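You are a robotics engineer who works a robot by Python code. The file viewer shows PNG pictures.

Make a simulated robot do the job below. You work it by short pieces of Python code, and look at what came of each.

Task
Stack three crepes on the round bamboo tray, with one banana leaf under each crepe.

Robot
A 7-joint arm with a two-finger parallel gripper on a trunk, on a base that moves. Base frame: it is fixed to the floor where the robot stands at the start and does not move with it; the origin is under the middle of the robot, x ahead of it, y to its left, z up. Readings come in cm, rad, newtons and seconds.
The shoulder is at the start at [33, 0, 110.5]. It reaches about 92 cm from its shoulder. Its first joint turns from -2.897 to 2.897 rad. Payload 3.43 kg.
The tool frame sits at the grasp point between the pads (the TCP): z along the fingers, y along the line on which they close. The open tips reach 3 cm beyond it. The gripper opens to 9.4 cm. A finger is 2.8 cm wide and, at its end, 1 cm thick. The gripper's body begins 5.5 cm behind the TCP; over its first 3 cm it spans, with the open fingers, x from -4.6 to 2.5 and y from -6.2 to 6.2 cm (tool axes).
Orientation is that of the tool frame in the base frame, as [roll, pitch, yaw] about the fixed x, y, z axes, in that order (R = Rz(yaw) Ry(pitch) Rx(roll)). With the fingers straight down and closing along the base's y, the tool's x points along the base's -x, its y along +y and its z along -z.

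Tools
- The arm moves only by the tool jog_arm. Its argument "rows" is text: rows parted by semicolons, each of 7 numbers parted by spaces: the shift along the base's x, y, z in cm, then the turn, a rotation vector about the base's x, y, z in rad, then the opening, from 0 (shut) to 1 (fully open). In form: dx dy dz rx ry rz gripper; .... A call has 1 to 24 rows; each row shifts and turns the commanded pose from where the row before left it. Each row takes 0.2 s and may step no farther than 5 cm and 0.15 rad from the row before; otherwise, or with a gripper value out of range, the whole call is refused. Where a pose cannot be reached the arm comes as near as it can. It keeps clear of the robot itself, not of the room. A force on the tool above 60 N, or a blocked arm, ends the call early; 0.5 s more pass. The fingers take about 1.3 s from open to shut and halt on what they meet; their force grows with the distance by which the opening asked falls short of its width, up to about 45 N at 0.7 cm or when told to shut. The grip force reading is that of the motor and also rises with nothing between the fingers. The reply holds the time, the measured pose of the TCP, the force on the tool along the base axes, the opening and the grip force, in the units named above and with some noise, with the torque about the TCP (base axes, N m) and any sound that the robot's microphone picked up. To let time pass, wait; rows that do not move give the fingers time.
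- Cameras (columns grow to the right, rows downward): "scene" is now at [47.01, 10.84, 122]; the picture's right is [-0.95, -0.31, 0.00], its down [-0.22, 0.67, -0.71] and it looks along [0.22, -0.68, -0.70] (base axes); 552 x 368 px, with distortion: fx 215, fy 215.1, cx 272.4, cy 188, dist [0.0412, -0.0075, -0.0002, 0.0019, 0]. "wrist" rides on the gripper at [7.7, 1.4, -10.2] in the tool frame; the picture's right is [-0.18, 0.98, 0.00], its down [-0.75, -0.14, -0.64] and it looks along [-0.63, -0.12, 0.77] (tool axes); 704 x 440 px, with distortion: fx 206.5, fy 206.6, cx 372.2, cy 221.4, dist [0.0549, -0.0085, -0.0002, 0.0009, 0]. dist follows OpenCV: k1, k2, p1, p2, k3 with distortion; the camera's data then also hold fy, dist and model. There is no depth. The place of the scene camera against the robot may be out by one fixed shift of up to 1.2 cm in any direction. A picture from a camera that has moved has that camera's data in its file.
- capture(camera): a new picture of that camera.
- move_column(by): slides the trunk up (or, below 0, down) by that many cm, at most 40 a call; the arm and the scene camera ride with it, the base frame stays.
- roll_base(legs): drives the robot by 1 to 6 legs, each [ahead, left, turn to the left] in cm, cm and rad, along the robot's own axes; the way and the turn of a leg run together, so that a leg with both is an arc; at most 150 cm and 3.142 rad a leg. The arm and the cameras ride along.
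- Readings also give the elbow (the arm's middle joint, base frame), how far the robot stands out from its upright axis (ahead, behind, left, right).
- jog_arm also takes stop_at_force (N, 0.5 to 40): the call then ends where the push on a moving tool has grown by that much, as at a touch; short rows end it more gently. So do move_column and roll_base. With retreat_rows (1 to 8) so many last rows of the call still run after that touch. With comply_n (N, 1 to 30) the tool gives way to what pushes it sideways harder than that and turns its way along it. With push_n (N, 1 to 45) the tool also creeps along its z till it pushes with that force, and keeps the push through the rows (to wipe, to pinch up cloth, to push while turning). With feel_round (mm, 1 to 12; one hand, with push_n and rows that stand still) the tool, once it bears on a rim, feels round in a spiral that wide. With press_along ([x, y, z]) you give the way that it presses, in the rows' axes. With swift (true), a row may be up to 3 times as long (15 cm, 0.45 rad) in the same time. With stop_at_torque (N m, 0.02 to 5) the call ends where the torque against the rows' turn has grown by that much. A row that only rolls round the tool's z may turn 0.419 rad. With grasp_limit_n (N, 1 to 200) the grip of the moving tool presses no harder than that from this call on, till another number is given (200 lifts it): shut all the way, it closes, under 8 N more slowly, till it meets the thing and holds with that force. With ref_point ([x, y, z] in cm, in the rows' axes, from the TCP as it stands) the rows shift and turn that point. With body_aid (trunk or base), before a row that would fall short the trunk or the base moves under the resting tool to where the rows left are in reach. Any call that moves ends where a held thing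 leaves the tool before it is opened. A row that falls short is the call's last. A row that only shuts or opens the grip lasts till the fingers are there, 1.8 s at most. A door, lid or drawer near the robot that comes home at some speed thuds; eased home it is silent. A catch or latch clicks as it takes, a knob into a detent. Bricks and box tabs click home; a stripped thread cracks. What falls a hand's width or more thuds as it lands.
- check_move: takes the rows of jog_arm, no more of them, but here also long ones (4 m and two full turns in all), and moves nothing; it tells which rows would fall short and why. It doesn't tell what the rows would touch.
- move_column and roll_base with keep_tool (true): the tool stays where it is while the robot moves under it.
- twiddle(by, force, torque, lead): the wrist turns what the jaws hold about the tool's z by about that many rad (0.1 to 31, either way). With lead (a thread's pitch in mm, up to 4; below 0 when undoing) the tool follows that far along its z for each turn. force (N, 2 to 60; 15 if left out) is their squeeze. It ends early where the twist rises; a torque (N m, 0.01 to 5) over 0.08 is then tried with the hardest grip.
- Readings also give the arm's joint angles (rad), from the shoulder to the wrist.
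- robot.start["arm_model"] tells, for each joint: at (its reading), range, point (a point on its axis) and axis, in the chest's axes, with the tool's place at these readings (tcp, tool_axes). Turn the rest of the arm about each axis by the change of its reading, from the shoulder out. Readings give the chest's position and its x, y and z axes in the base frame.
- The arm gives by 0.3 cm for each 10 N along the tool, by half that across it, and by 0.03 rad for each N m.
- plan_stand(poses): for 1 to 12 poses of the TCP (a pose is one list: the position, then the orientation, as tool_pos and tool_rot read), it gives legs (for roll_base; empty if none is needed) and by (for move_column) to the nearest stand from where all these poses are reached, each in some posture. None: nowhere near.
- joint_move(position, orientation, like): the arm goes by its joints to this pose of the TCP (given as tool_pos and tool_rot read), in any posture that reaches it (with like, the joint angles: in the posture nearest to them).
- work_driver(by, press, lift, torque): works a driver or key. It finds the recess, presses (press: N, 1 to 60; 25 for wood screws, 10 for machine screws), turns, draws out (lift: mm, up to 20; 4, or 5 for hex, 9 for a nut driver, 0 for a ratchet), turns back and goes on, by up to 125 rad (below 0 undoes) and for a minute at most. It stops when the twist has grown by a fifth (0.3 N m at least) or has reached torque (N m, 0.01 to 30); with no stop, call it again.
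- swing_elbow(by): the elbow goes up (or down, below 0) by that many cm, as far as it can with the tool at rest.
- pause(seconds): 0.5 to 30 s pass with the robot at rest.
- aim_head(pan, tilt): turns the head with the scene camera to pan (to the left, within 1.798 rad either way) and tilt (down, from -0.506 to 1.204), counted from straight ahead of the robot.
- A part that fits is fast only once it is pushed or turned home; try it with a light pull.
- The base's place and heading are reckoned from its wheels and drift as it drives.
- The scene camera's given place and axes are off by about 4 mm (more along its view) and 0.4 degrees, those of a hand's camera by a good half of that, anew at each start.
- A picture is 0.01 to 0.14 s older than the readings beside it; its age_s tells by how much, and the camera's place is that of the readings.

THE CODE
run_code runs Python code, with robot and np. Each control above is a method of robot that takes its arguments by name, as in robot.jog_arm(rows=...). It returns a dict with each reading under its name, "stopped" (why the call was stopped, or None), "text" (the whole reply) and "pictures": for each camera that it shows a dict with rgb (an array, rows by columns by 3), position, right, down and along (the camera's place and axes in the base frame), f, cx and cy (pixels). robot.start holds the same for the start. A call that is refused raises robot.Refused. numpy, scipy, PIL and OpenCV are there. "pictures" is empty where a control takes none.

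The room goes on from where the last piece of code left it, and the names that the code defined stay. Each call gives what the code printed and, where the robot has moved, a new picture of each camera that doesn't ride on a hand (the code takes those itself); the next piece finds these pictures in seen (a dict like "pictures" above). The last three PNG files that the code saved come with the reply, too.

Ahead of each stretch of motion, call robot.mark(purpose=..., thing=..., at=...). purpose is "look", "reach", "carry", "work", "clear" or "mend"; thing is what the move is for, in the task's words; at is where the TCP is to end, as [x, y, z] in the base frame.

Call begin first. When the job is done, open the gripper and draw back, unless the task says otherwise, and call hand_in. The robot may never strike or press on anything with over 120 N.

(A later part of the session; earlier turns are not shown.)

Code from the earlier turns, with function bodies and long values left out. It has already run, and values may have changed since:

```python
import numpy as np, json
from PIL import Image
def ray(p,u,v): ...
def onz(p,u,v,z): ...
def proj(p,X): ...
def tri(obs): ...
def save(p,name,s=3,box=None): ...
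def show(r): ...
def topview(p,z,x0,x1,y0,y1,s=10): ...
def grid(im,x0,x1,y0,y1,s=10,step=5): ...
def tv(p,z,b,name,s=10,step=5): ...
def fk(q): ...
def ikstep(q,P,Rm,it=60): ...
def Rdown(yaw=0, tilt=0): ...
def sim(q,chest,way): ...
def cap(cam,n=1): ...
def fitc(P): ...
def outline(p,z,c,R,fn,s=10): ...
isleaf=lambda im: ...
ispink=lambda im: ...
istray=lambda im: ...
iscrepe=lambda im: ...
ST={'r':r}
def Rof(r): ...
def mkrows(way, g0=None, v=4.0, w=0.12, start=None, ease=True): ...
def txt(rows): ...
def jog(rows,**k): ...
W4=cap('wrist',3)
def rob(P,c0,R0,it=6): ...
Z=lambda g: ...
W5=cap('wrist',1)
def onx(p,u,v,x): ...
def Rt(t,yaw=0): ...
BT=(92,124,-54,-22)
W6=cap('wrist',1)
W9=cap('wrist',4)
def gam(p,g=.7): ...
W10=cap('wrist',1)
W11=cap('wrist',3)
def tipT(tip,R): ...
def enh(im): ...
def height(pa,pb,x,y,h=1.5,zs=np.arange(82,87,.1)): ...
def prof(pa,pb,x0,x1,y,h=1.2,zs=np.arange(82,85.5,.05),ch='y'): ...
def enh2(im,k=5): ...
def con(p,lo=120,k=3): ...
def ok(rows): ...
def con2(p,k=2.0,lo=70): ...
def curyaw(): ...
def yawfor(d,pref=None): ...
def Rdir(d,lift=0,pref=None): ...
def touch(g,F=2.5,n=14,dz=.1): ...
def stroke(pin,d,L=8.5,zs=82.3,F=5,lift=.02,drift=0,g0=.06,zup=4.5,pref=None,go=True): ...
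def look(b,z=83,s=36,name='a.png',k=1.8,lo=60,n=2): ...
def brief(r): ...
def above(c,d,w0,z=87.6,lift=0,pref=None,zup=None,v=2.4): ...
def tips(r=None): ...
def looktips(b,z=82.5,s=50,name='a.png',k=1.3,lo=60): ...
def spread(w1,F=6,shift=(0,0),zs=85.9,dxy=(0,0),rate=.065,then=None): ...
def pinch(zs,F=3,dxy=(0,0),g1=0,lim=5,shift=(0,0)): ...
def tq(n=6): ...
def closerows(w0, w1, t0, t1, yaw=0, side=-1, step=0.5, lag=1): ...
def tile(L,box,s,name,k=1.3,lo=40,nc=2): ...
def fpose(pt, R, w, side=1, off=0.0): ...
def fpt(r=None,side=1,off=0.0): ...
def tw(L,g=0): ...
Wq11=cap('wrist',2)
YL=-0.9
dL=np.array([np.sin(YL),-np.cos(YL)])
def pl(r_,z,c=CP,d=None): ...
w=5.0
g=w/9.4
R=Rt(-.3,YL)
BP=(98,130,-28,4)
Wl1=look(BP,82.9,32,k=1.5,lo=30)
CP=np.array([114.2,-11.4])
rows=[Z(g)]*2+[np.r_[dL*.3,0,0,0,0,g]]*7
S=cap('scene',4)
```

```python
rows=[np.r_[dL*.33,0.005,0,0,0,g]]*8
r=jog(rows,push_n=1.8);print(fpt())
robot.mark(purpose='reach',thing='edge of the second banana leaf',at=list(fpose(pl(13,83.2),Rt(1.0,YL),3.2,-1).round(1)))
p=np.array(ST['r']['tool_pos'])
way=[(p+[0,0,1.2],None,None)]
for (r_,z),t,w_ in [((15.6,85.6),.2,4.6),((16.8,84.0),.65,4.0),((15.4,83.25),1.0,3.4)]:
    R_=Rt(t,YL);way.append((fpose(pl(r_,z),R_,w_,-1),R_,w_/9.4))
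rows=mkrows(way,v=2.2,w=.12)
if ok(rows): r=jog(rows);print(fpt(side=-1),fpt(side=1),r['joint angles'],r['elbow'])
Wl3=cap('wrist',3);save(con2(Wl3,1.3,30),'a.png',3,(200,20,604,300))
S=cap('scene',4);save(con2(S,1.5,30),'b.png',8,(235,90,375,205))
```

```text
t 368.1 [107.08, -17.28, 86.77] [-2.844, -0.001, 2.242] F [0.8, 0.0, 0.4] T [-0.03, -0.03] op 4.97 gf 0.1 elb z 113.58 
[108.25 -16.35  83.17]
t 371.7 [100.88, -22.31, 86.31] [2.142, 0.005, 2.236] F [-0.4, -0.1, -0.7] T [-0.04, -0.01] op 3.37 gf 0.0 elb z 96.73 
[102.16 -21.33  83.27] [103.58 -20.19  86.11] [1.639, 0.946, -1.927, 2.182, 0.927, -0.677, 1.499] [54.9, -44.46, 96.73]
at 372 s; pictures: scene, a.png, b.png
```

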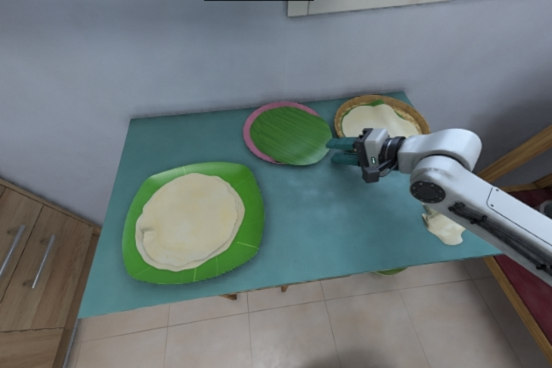

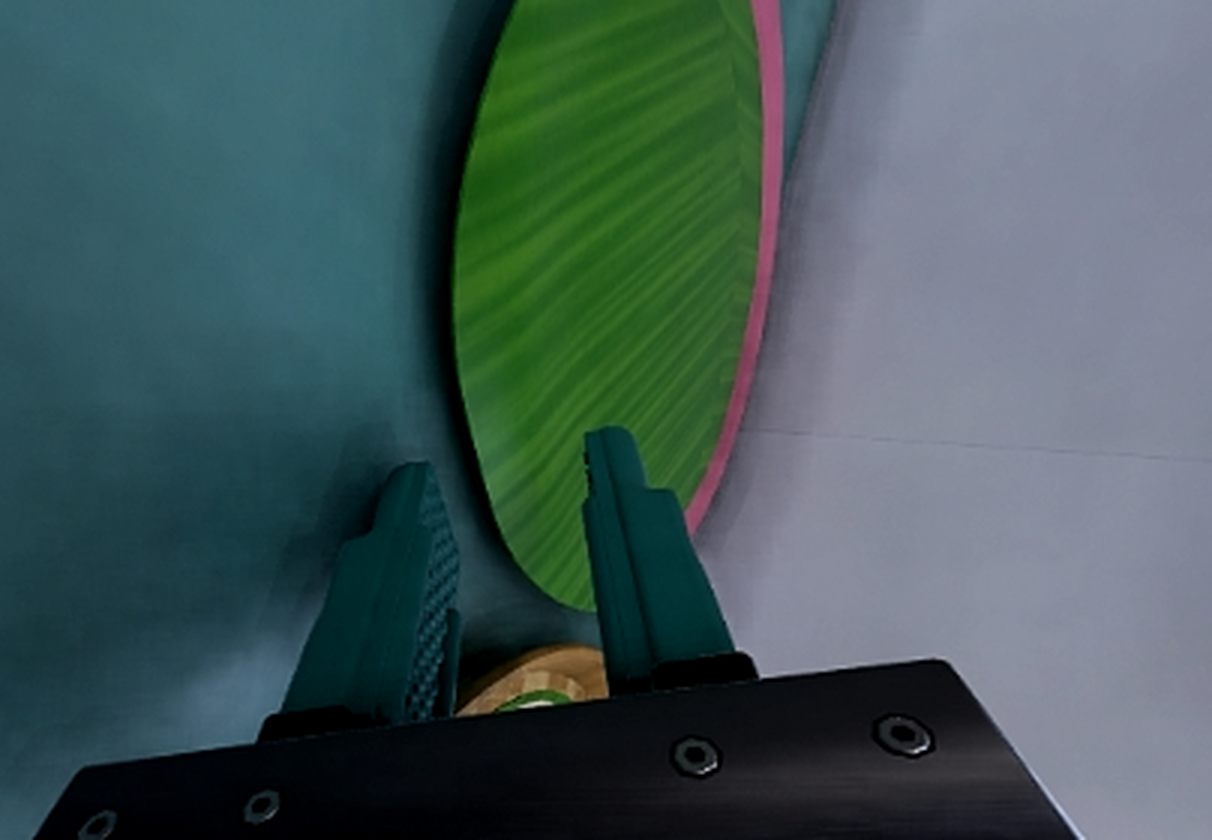

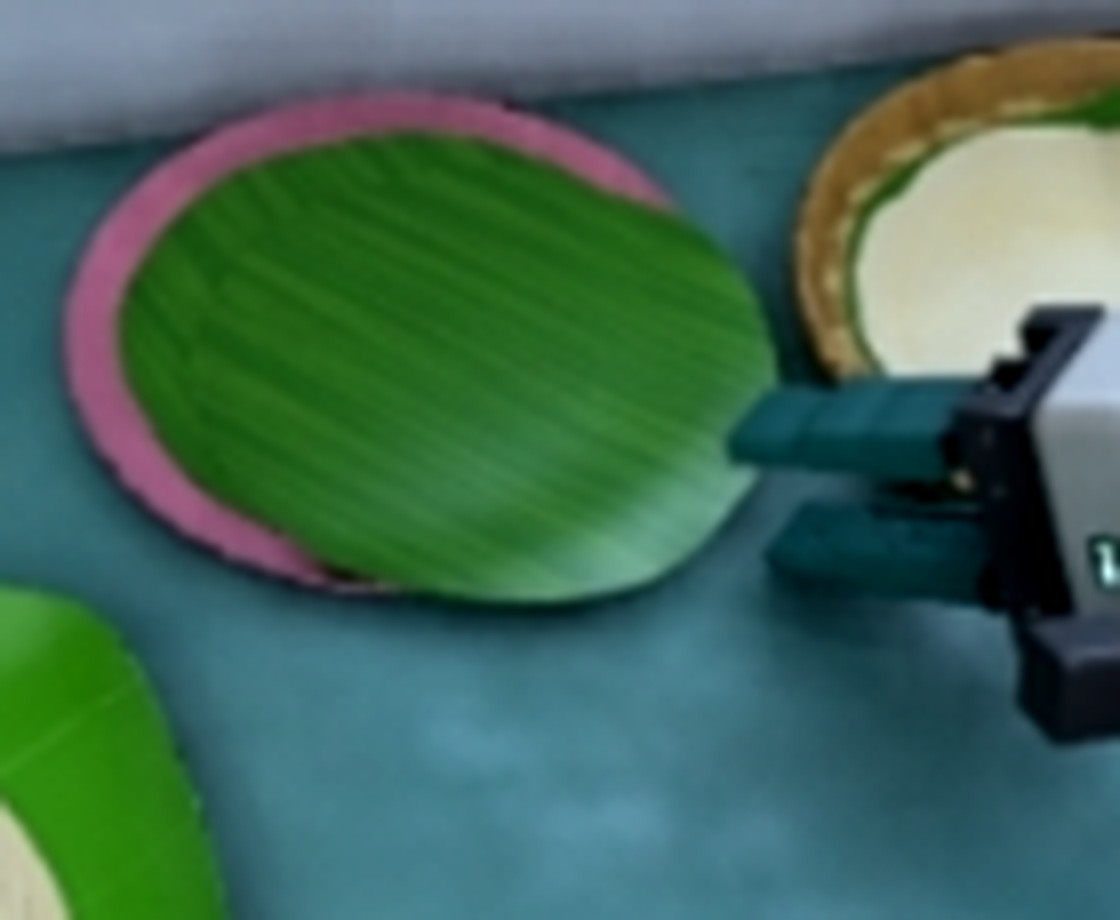

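```python
def edgepts(p,rows_,u0,u1,fn):
    im=p['rgb'].astype(float);out=[]
    for v in rows_:
        s=fn(im[v,u0:u1]);i=np.argmax(s>0)
        if s[i]>0 and i>0: out.append((u0+i-1+(-s[i-1])/(s[i]-s[i-1]),v))
    return out
lf=lambda a:(a[:,1]-a[:,2])-18
E=edgepts(Wl3,range(30,205,12),346,400,lf)
n=np.array([-dL[1],dL[0]])
for z in (83.2,83.5,83.8,84.1):
    Q=np.array([onz(Wl3,u,v,z) for u,v in E])[:,:2]-CP
    print(z,[(round(q@dL,1),round(q@n,1)) for q in Q])
b=(96,122,-28,-2);Image.fromarray(np.hstack([grid(topview(con2(Wl3,1.3,30),83.7,*b,24),*b,24,2),grid(topview(con2(S,1.3,30),84.2,*b,24),*b,24,2)])).save('a.png')
```

```text
83.2 [(np.float64(10.3), np.float64(-8.1)), (np.float64(10.9), np.float64(-7.6)), (np.float64(11.5), np.float64(-7.1)), (np.float64(12.0), np.float64(-6.6)), (np.float64(12.5), np.float64(-6.1)), (np.float64(12.9), np.float64(-5.6)), (np.float64(13.3), np.float64(-5.0)), (np.float64(13.7), np.float64(-4.4)), (np.float64(13.9), np.float64(-3.8)), (np.float64(14.1), np.float64(-3.1)), (np.float64(14.2), np.float64(-2.3)), (np.float64(14.2), np.float64(-1.4)), (np.float64(14.2), np.float64(-0.4)), (np.float64(14.1), np.float64(0.7)), (np.float64(14.0), np.float64(2.0))]
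83.5 [(np.float64(10.7), np.float64(-8.0)), (np.float64(11.3), np.float64(-7.6)), (np.float64(11.9), np.float64(-7.1)), (np.float64(12.4), np.float64(-6.6)), (np.float64(12.9), np.float64(-6.1)), (np.float64(13.3), np.float64(-5.6)), (np.float64(13.7), np.float64(-5.1)), (np.float64(14.0), np.float64(-4.5)), (np.float64(14.3), np.float64(-3.9)), (np.float64(14.4), np.float64(-3.2)), (np.float64(14.6), np.float64(-2.4)), (np.float64(14.5), np.float64(-1.6)), (np.float64(14.5), np.float64(-0.6)), (np.float64(14.5), np.float64(0.4)), (np.float64(14.3), np.float64(1.7))]
83.8 [(np.float64(11.2), np.float64(-8.0)), (np.float64(11.8), np.float64(-7.6)), (np.float64(12.3), np.float64(-7.1)), (np.float64(12.8), np.float64(-6.7)), (np.float64(13.3), np.float64(-6.2)), (np.float64(13.7), np.float64(-5.7)), (np.float64(14.0), np.float64(-5.2)), (np.float64(14.3), np.float64(-4.6)), (np.float64(14.6), np.float64(-4.0)), (np.float64(14.8), np.float64(-3.3)), (np.float64(14.9), np.float64(-2.6)), (np.float64(14.9), np.float64(-1.8)), (np.float64(14.9), np.float64(-0.8)), (np.float64(14.8), np.float64(0.2)), (np.float64(14.6), np.float64(1.4))]
84.1 [(np.float64(11.6), np.float64(-8.0)), (np.float64(12.2), np.float64(-7.6)), (np.float64(12.8), np.float64(-7.1)), (np.float64(13.2), np.float64(-6.7)), (np.float64(13.6), np.float64(-6.2)), (np.float64(14.0), np.float64(-5.7)), (np.float64(14.4), np.float64(-5.2)), (np.float64(14.7), np.float64(-4.7)), (np.float64(14.9), np.float64(-4.1)), (np.float64(15.1), np.float64(-3.5)), (np.float64(15.2), np.float64(-2.8)), (np.float64(15.2), np.float64(-2.0)), (np.float64(15.2), np.float64(-1.1)), (np.float64(15.1), np.float64(-0.1)), (np.float64(15.0), np.float64(1.1))]
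at 372 s; pictures: a.png
```

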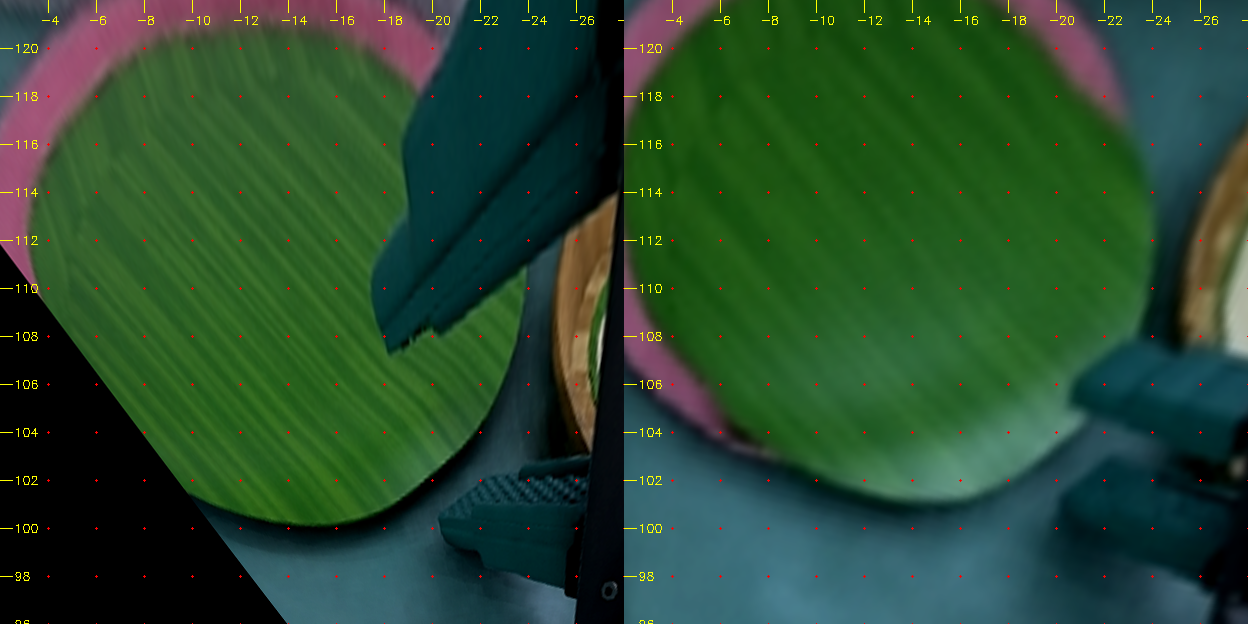

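```python
g=ST['g']
r=jog([np.r_[-dL*.03,-.1,0,0,0,g]]*7,stop_at_force=2);print(fpt(side=-1))
Wl4=cap('wrist',2)
r=jog([np.r_[-dL*.3,.06,0,0,0,g]]+[np.r_[-dL*.35,0,0,0,0,g]]*6,stop_at_force=4);print(fpt(side=-1),(fpt(side=-1)[:2]-CP)@dL)
Wl5=cap('wrist',3)
tile([Wl4,Wl5],(270,90,470,260),3.4,'a.png',1.3,20)
S2_=cap('scene',4);tile([S,S2_],(235,90,375,205),5,'b.png',1.5,30)
```

```text
t 373.2 [100.92, -22.15, 85.88] [2.142, 0.003, 2.236] F [-0.3, 0.2, 1.7] T [0.07, 0.0] op 3.36 gf 0.0 elb z 96.37 STOP stopped in row 5: the force on the tool changed by
[102.2  -21.16  82.84]
t 375.1 [102.71, -20.82, 86.07] [2.144, 0.005, 2.234] F [0.5, -0.2, 0.6] T [-0.01, -0.03] op 3.34 gf 0.0 elb z 95.9 
[103.99 -19.84  83.04] 13.244155879501019
at 375 s; pictures: scene, a.png, b.png
```

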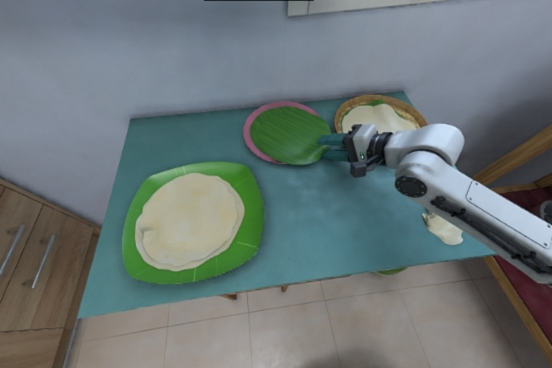

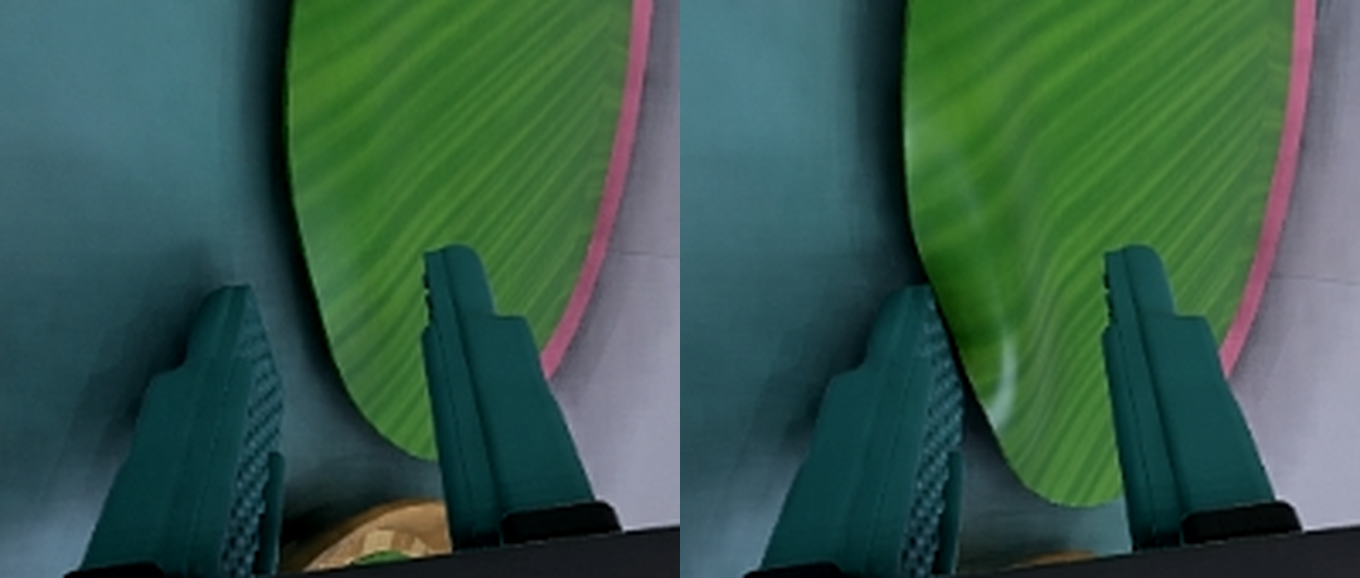

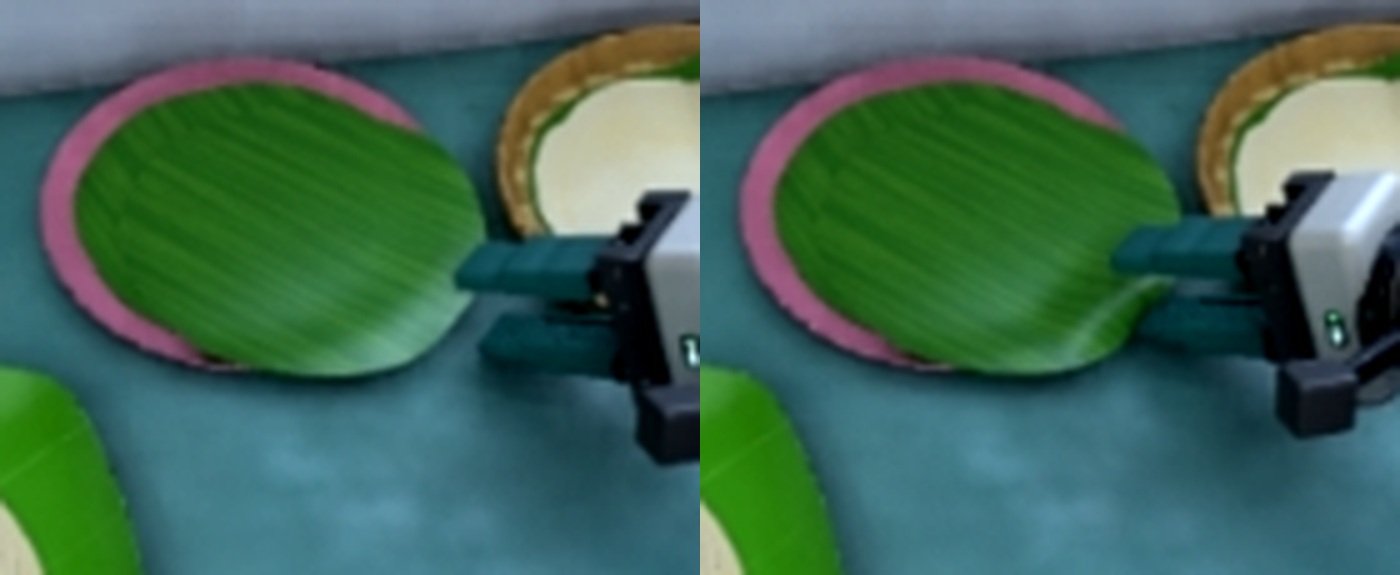

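```python
R2=Rt(1.15,YL)
rows=mkrows([(fpose(pl(13.15,83.9),Rt(1.05,YL),3.4,-1),Rt(1.05,YL),None),(fpose(pl(13.0,84.9),R2,3.4,-1),R2,None)],v=.6)
if ok(rows): jog(rows);print(fpt(side=-1))
Wl6=cap('wrist',3);save(con2(Wl6,1.3,20),'a.png',5,(270,90,470,260))
S2_=cap('scene',4);save(con2(S2_,1.5,30),'b.png',8,(235,90,375,205))
```

```text
t 376.3 [102.43, -21.0, 87.53] [1.998, -0.003, 2.244] F [0.3, -0.6, -0.4] T [-0.02, -0.02] op 3.36 gf 0.0 elb z 95.33 
[104.02 -19.73  84.76]
at 376 s; pictures: scene, a.png, b.png
```

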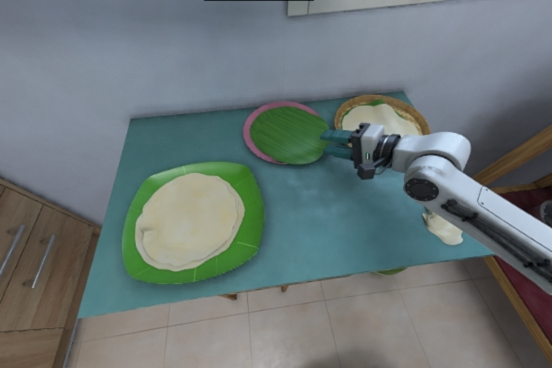

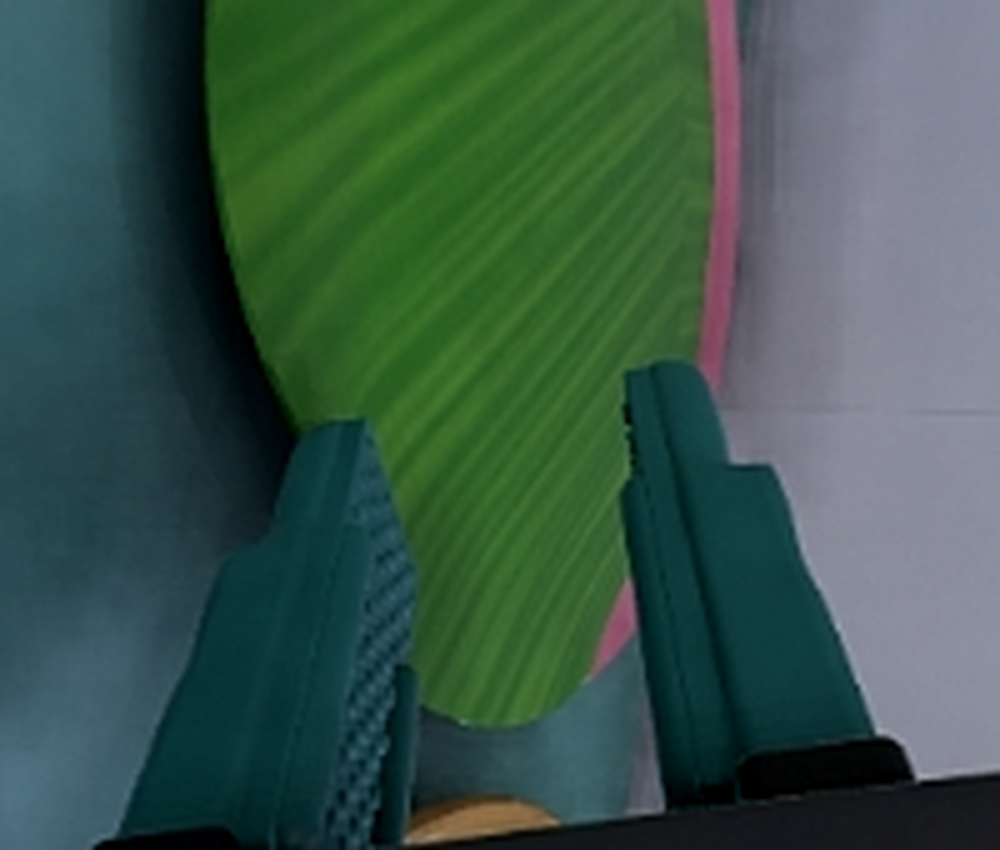

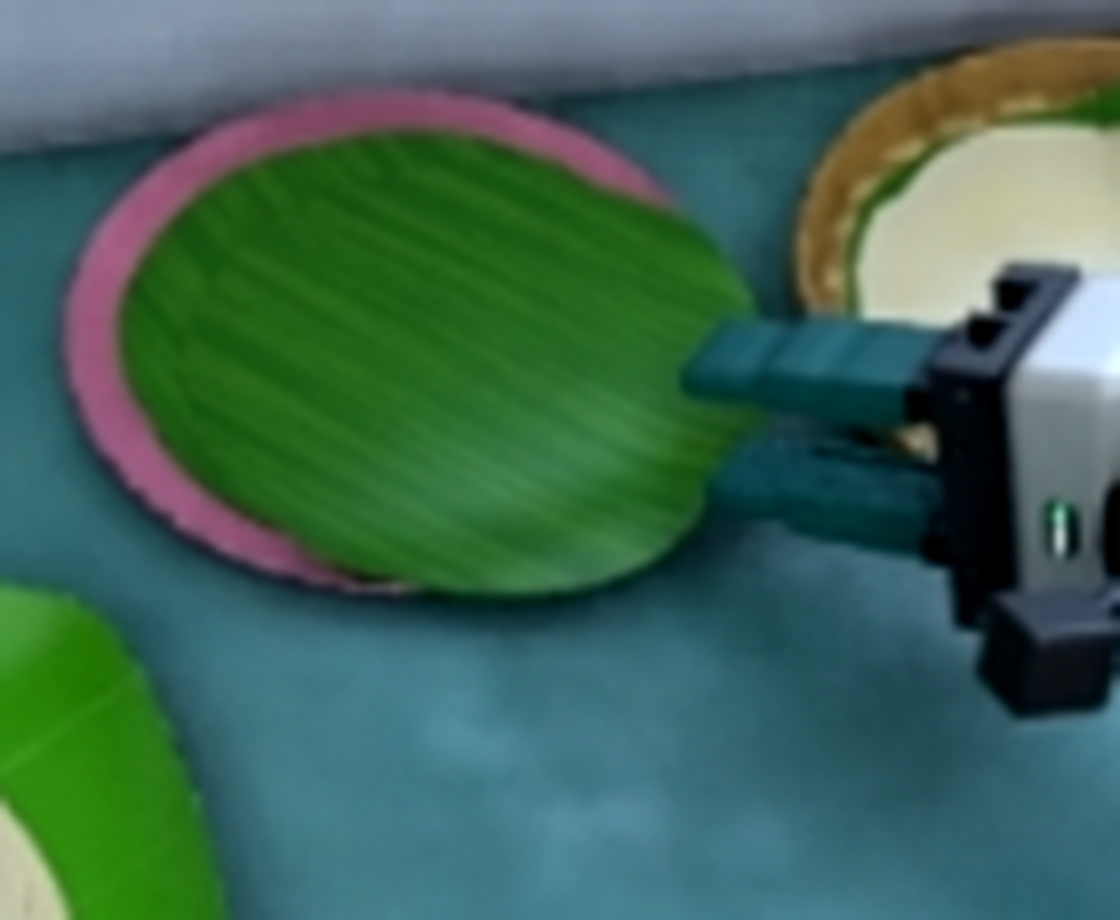

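```python
E=edgepts(Wl6,range(30,176,10),290,400,lf)
for z in (83.0,83.4,83.8,84.2):
    Q=np.array([onz(Wl6,u,v,z) for u,v in E])[:,:2]-CP
    print(z,' '.join('(%.1f,%.1f)'%(q@dL,q@n) for q in Q))
b=(96,122,-28,-2);Image.fromarray(np.hstack([grid(topview(con2(Wl6,1.3,30),83.3,*b,24),*b,24,2),grid(topview(con2(S2_,1.3,30),83.8,*b,24),*b,24,2)])).save('a.png')
tile([W4,W5,W6,W9,W10,W11],(150,0,590,290),1.6,'b.png',1.3,20)
```

```text
83.0 (8.7,-8.7) (9.4,-8.3) (10.0,-7.9) (10.5,-7.5) (10.9,-7.0) (11.3,-6.6) (11.7,-6.2) (12.1,-5.7) (12.4,-5.2) (12.6,-4.7) (12.8,-4.2) (12.9,-3.6) (13.0,-2.9) (13.0,-2.2) (12.9,-1.4)
83.4 (9.3,-8.7) (10.0,-8.3) (10.5,-7.9) (11.0,-7.5) (11.5,-7.1) (11.8,-6.6) (12.2,-6.2) (12.5,-5.8) (12.8,-5.3) (13.0,-4.8) (13.2,-4.3) (13.4,-3.7) (13.4,-3.1) (13.5,-2.4) (13.3,-1.6)
83.8 (9.9,-8.6) (10.5,-8.2) (11.1,-7.8) (11.5,-7.5) (12.0,-7.1) (12.3,-6.7) (12.7,-6.3) (13.0,-5.8) (13.3,-5.4) (13.5,-4.9) (13.7,-4.4) (13.8,-3.9) (13.9,-3.3) (13.9,-2.6) (13.8,-1.9)
84.2 (10.5,-8.6) (11.1,-8.2) (11.6,-7.8) (12.1,-7.5) (12.5,-7.1) (12.8,-6.7) (13.2,-6.3) (13.5,-5.9) (13.7,-5.5) (13.9,-5.0) (14.1,-4.6) (14.2,-4.1) (14.3,-3.5) (14.3,-2.9) (14.2,-2.1)
at 376 s; pictures: a.png, b.png
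```

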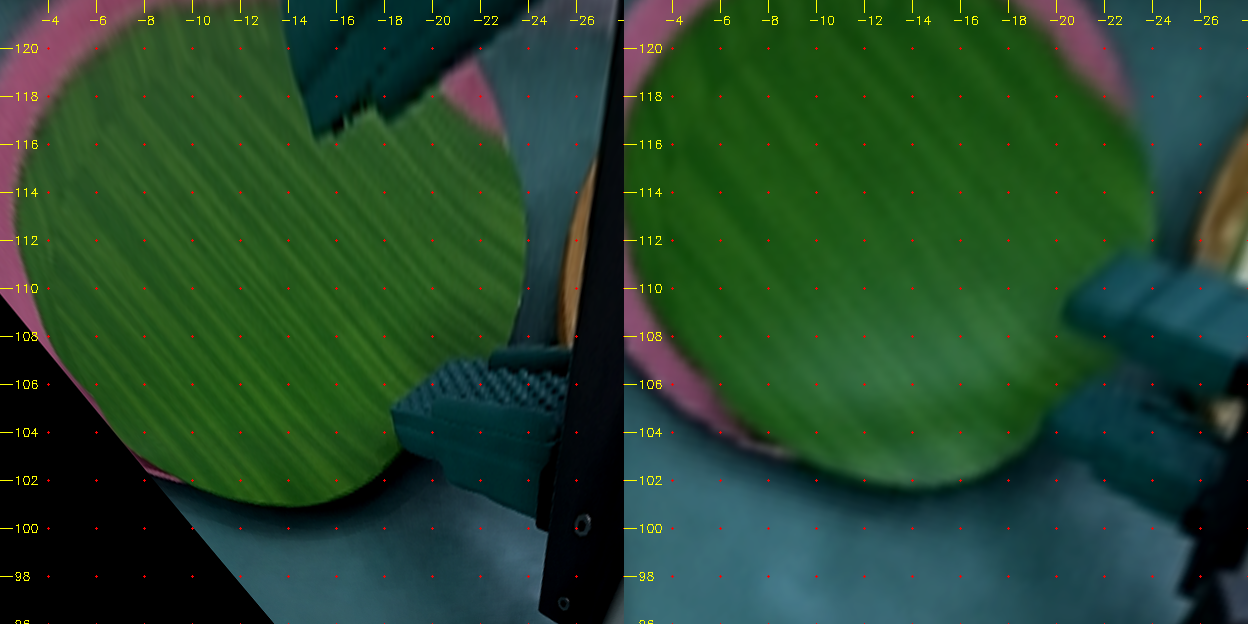

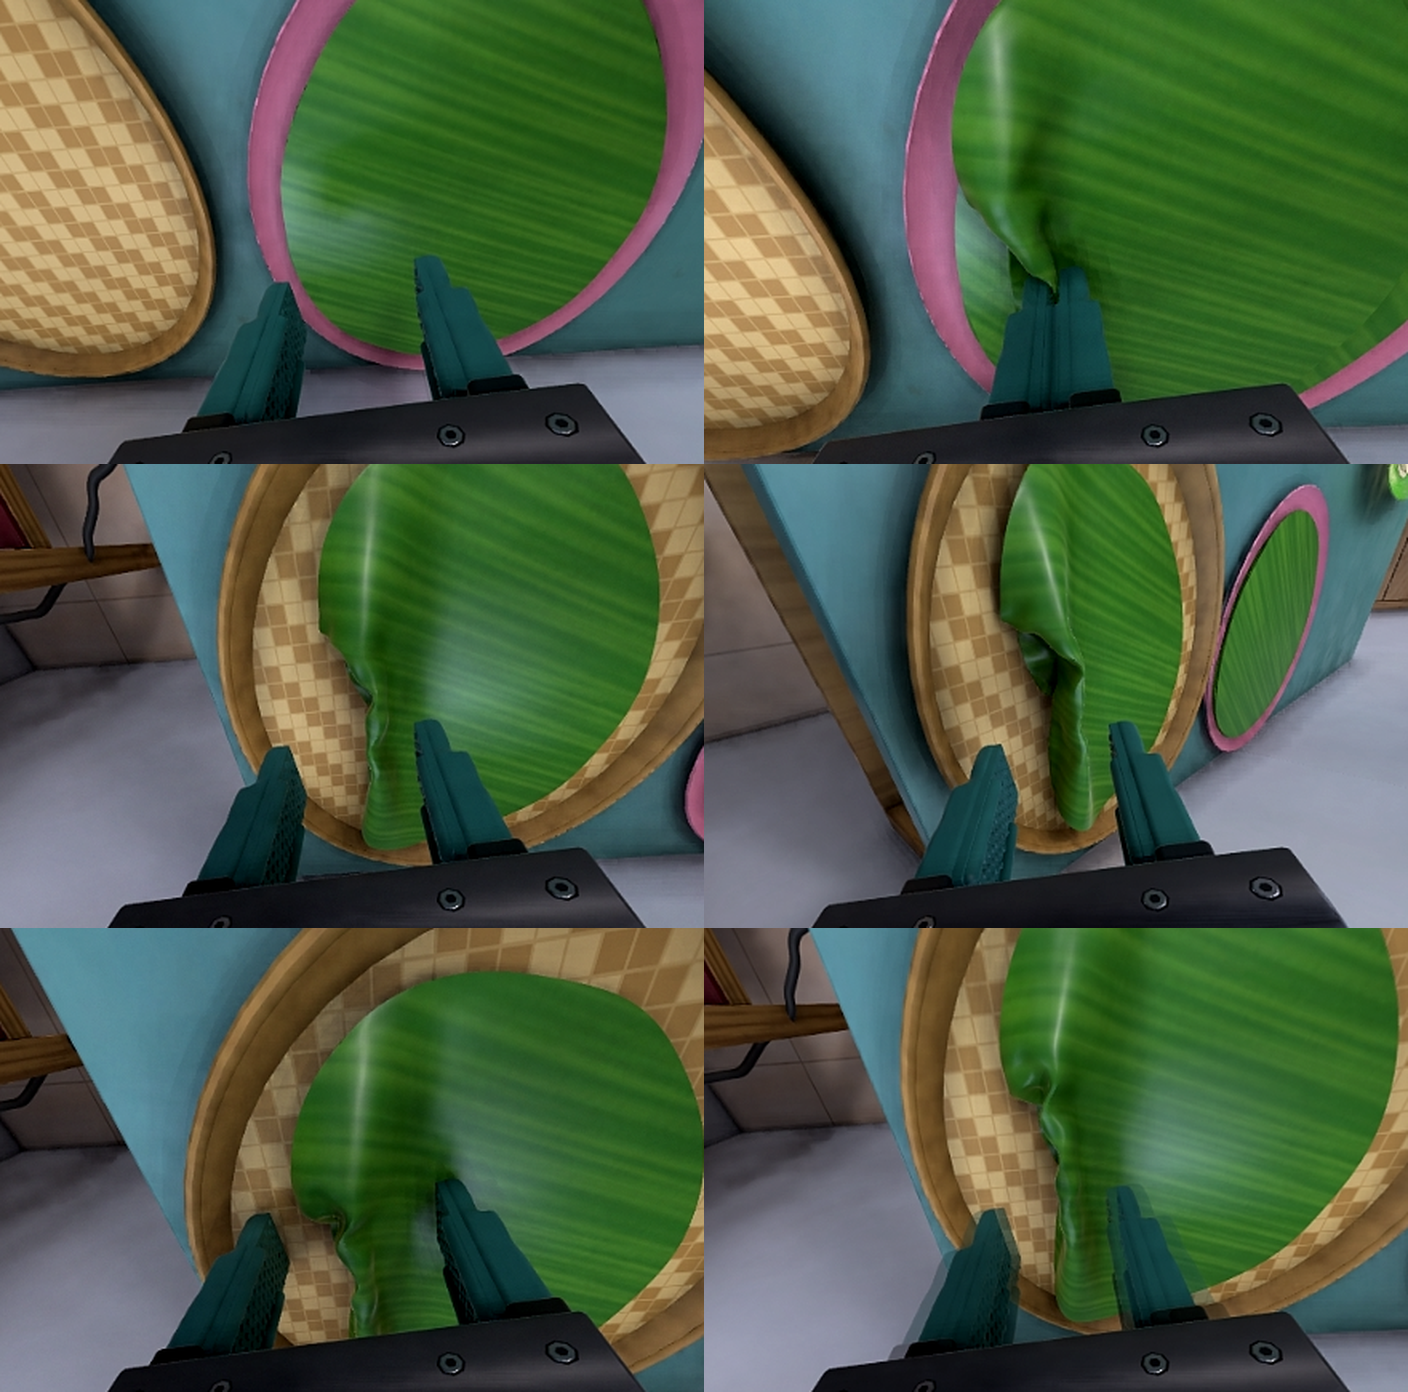

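```python
robot.mark(purpose='mend',thing='edge of the second banana leaf',at=list(fpose(pl(13,83),Rt(.95,YL),3.4,-1).round(1)))
R2=Rt(.95,YL)
rows=mkrows([(fpose(pl(14.3,84.8),Rt(1.1,YL),3.4,-1),Rt(1.1,YL),None),(fpose(pl(14.8,83.15),R2,3.4,-1),R2,None)],v=1.2)
if ok(rows): jog(rows)
r=jog([np.r_[0,0,-.1,0,0,0,g]]*6,stop_at_force=1.5);print(fpt(side=-1),(fpt(side=-1)[:2]-CP)@dL)
Wl7=cap('wrist',4);save(con2(Wl7,1.3,20),'a.png',5,(270,90,470,260))
E=edgepts(Wl7,range(30,205,12),349,400,lf)
E=edgepts(Wl7,range(30,176,12),310,400,lf)+edgepts(Wl7,range(182,215,8),352,400,lf)
for z in (83.0,83.4,83.8):
    Q=np.array([onz(Wl7,u,v,z) for u,v in E])[:,:2]-CP
    print(z,' '.join('(%.1f,%.1f)'%(q@dL,q@n) for q in Q))
S3_=cap('scene',6)
b=(96,126,-28,2);Image.fromarray(np.hstack([grid(topview(con2(Wl7,1.3,30),82.9,*b,22),*b,22,2),grid(topview(con2(S3_,1.5,30),83.4,*b,22),*b,22,2)])).save('b.png')
```

```text
t 377.7 [101.37, -21.83, 86.28] [2.184, 0.0, 2.244] F [-0.2, 0.1, 0.2] T [0.01, -0.02] op 3.36 gf 0.0 elb z 97.0 
t 379.3 [101.51, -21.77, 85.93] [2.184, 0.0, 2.244] F [0.0, 0.4, 2.0] T [0.01, -0.01] op 3.35 gf 0.1 elb z 96.76 STOP stopped in row 6: the force on the tool changed by
[102.67 -20.84  82.83] 14.899757368479957
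83.0 (9.6,-8.0) (10.2,-7.5) (10.8,-7.0) (11.3,-6.5) (11.8,-6.0) (12.2,-5.5) (12.6,-5.0) (13.0,-4.4) (13.2,-3.7) (13.5,-3.1) (13.6,-2.3) (13.6,-1.4) (13.6,-0.5) (13.5,0.2) (13.5,1.0) (13.5,1.8) (13.3,2.7) (12.9,3.9)
83.4 (10.2,-8.0) (10.8,-7.5) (11.3,-7.0) (11.8,-6.6) (12.3,-6.1) (12.7,-5.6) (13.1,-5.1) (13.4,-4.5) (13.7,-3.9) (13.9,-3.2) (14.0,-2.5) (14.0,-1.7) (14.0,-0.8) (13.9,-0.1) (14.0,0.6) (13.9,1.4) (13.7,2.3) (13.3,3.5)
83.8 (10.8,-7.9) (11.3,-7.5) (11.9,-7.1) (12.3,-6.6) (12.8,-6.1) (13.2,-5.7) (13.5,-5.2) (13.9,-4.6) (14.1,-4.0) (14.3,-3.4) (14.4,-2.7) (14.4,-1.9) (14.4,-1.0) (14.4,-0.4) (14.4,0.3) (14.3,1.0) (14.1,1.9) (13.8,3.0)
at 379 s; pictures: scene, a.png, b.png
```

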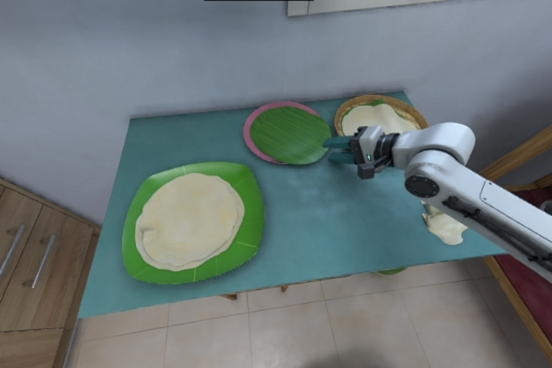

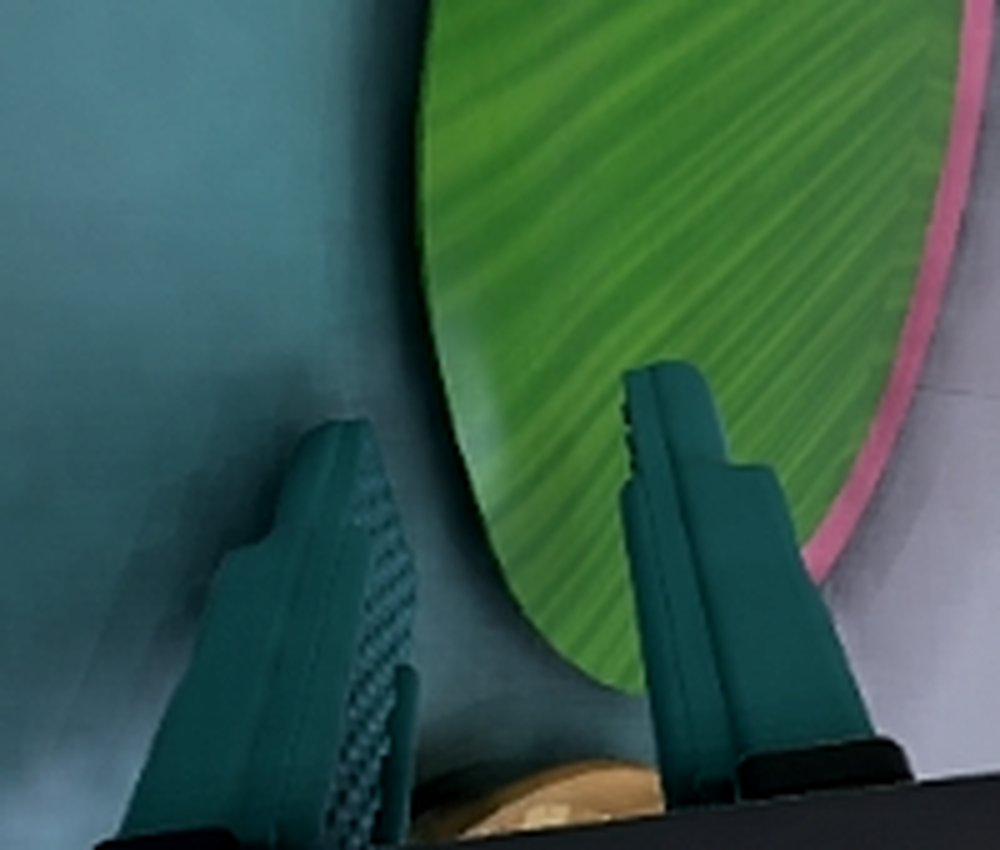

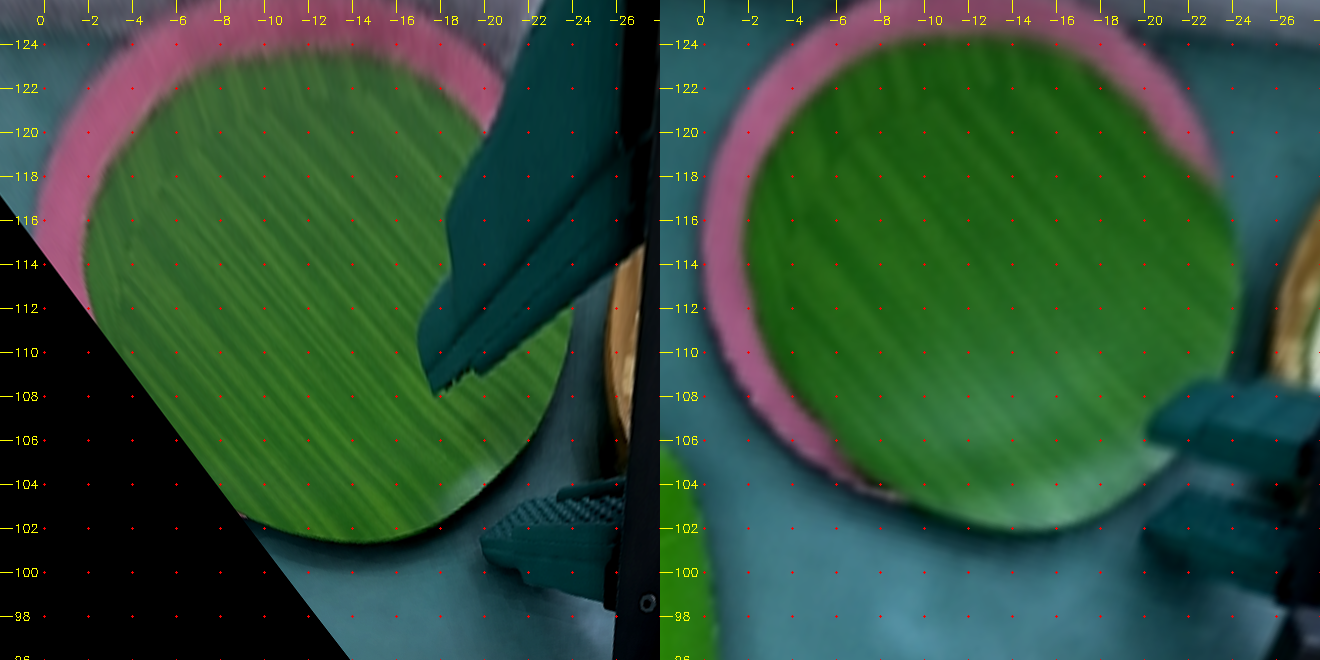

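```python
r=jog([np.r_[-dL*.36,-.005,0,0,0,g]]*5);print(fpt(side=-1),(fpt(side=-1)[:2]-CP)@dL)
Wl8=cap('wrist',4);save(con2(Wl8,1.3,20),'a.png',7,(290,120,430,250))
```

```text
t 380.6 [102.87, -20.7, 85.93] [2.187, -0.002, 2.244] F [0.0, 0.4, 1.2] T [-0.04, 0.02] op 3.35 gf 0.0 elb z 96.21 
[104.02 -19.77  82.83] 13.177143374433246
at 381 s; pictures: scene, a.png
```

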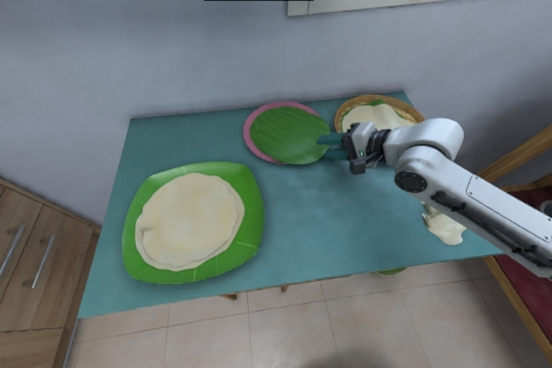

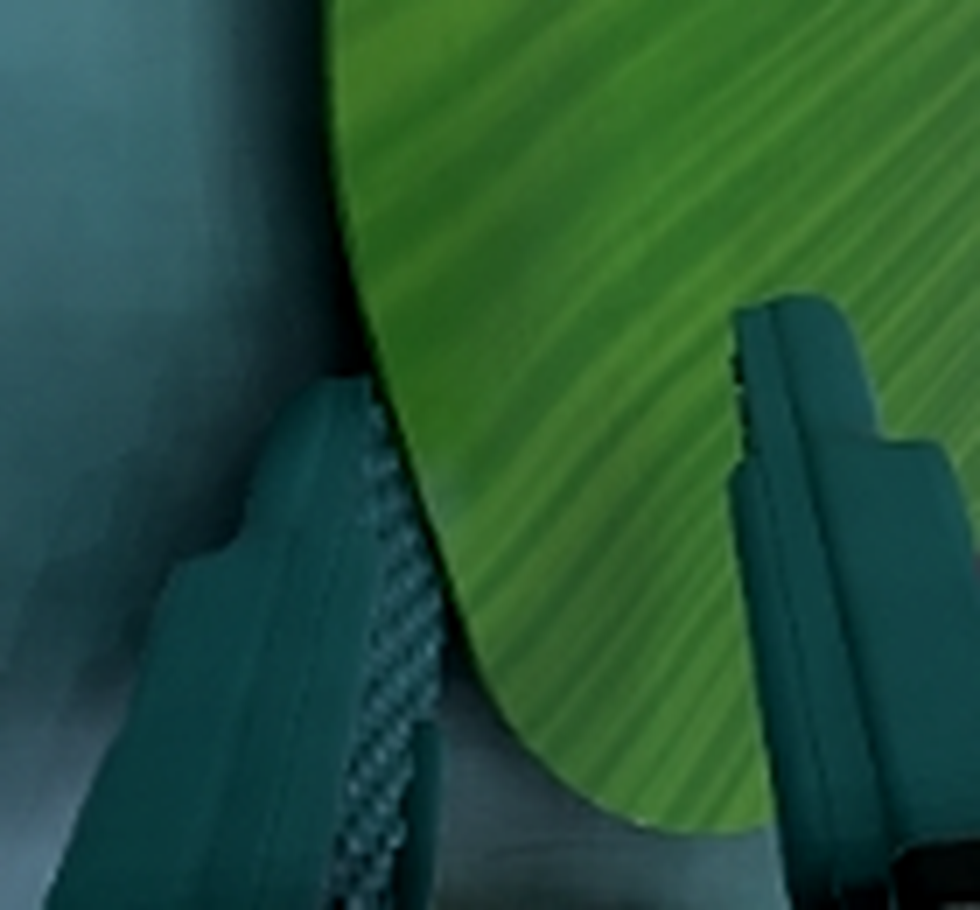

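```python
robot.mark(purpose='mend',thing='edge of the second banana leaf',at=list(fpose(pl(14.2,82.4),Rt(.16,YL),4.3,-1).round(1)))
way=[]
for (r_,z),t,w_ in [((14.3,83.1),.85,3.6),((14.6,83.0),.5,4.0),((14.3,82.65),.14,4.3)]:
    R_=Rt(t,YL);way.append((fpose(pl(r_,z),R_,w_,-1),R_,w_/9.4))
rows=mkrows(way,v=1.5,w=.13)
if ok(rows): jog(rows)
g=ST['g'];touch(g,F=1.5,n=7)
rr=lambda s:(round(float((fpt(side=s)[:2]-CP)@dL),2),float(fpt(side=s)[2]))
print(rr(-1),rr(1))
Wl9=cap('wrist',4);save(con2(Wl9,1.3,20),'a.png',5,(270,90,470,260))
```

```text
t 382.8 [104.46, -19.56, 85.96] [3.001, -0.003, 2.244] F [-0.1, 0.7, 1.1] T [-0.02, 0.01] op 4.26 gf 0.1 elb z 108.35 
t 384.8 [104.29, -19.52, 85.44] [2.999, -0.003, 2.244] F [-0.8, -0.1, 1.3] T [0.02, -0.03] op 4.26 gf 0.1 elb z 108.35 STOP stopped in row 7: the force on the tool changed by
(14.49, 82.17) (10.27, 82.77)
at 385 s; pictures: scene, a.png
```

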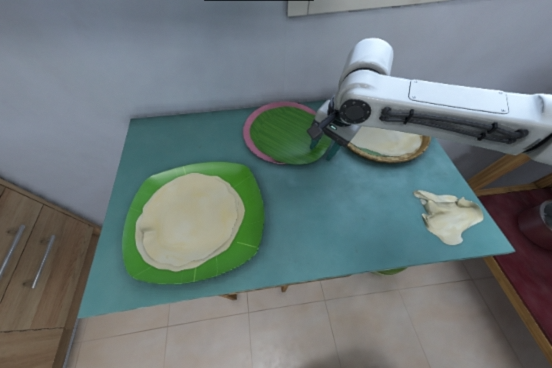

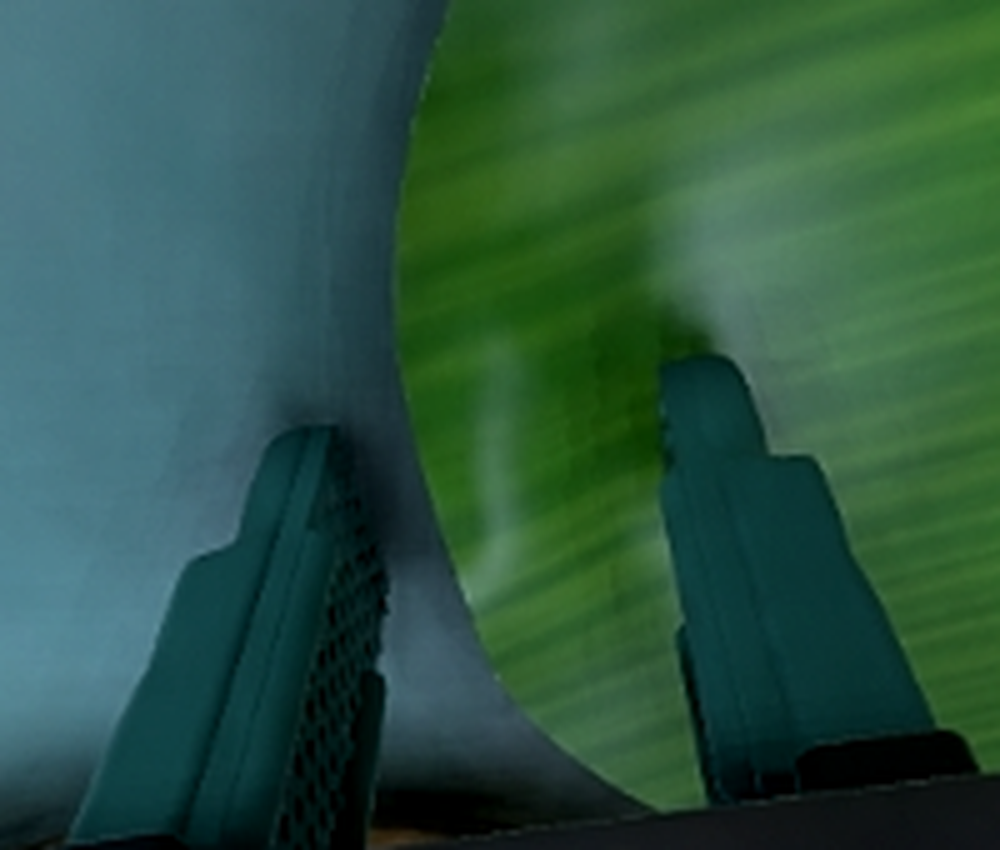

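```python
E=edgepts(Wl9,range(140,176,8),338,400,lf)+edgepts(Wl9,range(182,225,8),349,400,lf)
for z in (83.0,83.5,84):
    Q=np.array([onz(Wl9,u,v,z) for u,v in E])[:,:2]-CP
    print(z,' '.join('(%.1f,%.1f)'%(q@dL,q@n) for q in Q))
rows=closerows(4.26,2.9,.143,.18,yaw=YL,side=1,step=.45)
r=jog(rows);print(rr(-1),rr(1))
Wl10=cap('wrist',4);save(con2(Wl10,1.3,20),'a.png',7,(300,120,440,250))
```

```text
83.0 (13.2,-3.6) (13.3,-3.2) (13.4,-2.7) (13.5,-2.2) (13.5,-1.6) (13.6,-0.9) (13.5,-0.3) (13.5,0.4) (13.4,1.1) (13.4,1.9) (13.3,2.7)
83.5 (13.2,-3.8) (13.3,-3.3) (13.4,-2.9) (13.5,-2.4) (13.5,-1.9) (13.5,-1.2) (13.5,-0.6) (13.5,0.1) (13.4,0.8) (13.4,1.5) (13.3,2.3)
84 (13.1,-3.9) (13.3,-3.5) (13.4,-3.1) (13.4,-2.6) (13.5,-2.1) (13.5,-1.4) (13.5,-0.8) (13.4,-0.2) (13.4,0.5) (13.3,1.2) (13.3,1.9)
t 386.5 [104.84, -19.19, 85.37] [2.968, -0.001, 2.243] F [-0.7, -0.4, 0.8] T [0.02, -0.02] op 2.84 gf 0.0 elb z 107.75 
(13.06, 82.17) (10.25, 82.66)
at 387 s; pictures: scene, a.png
```

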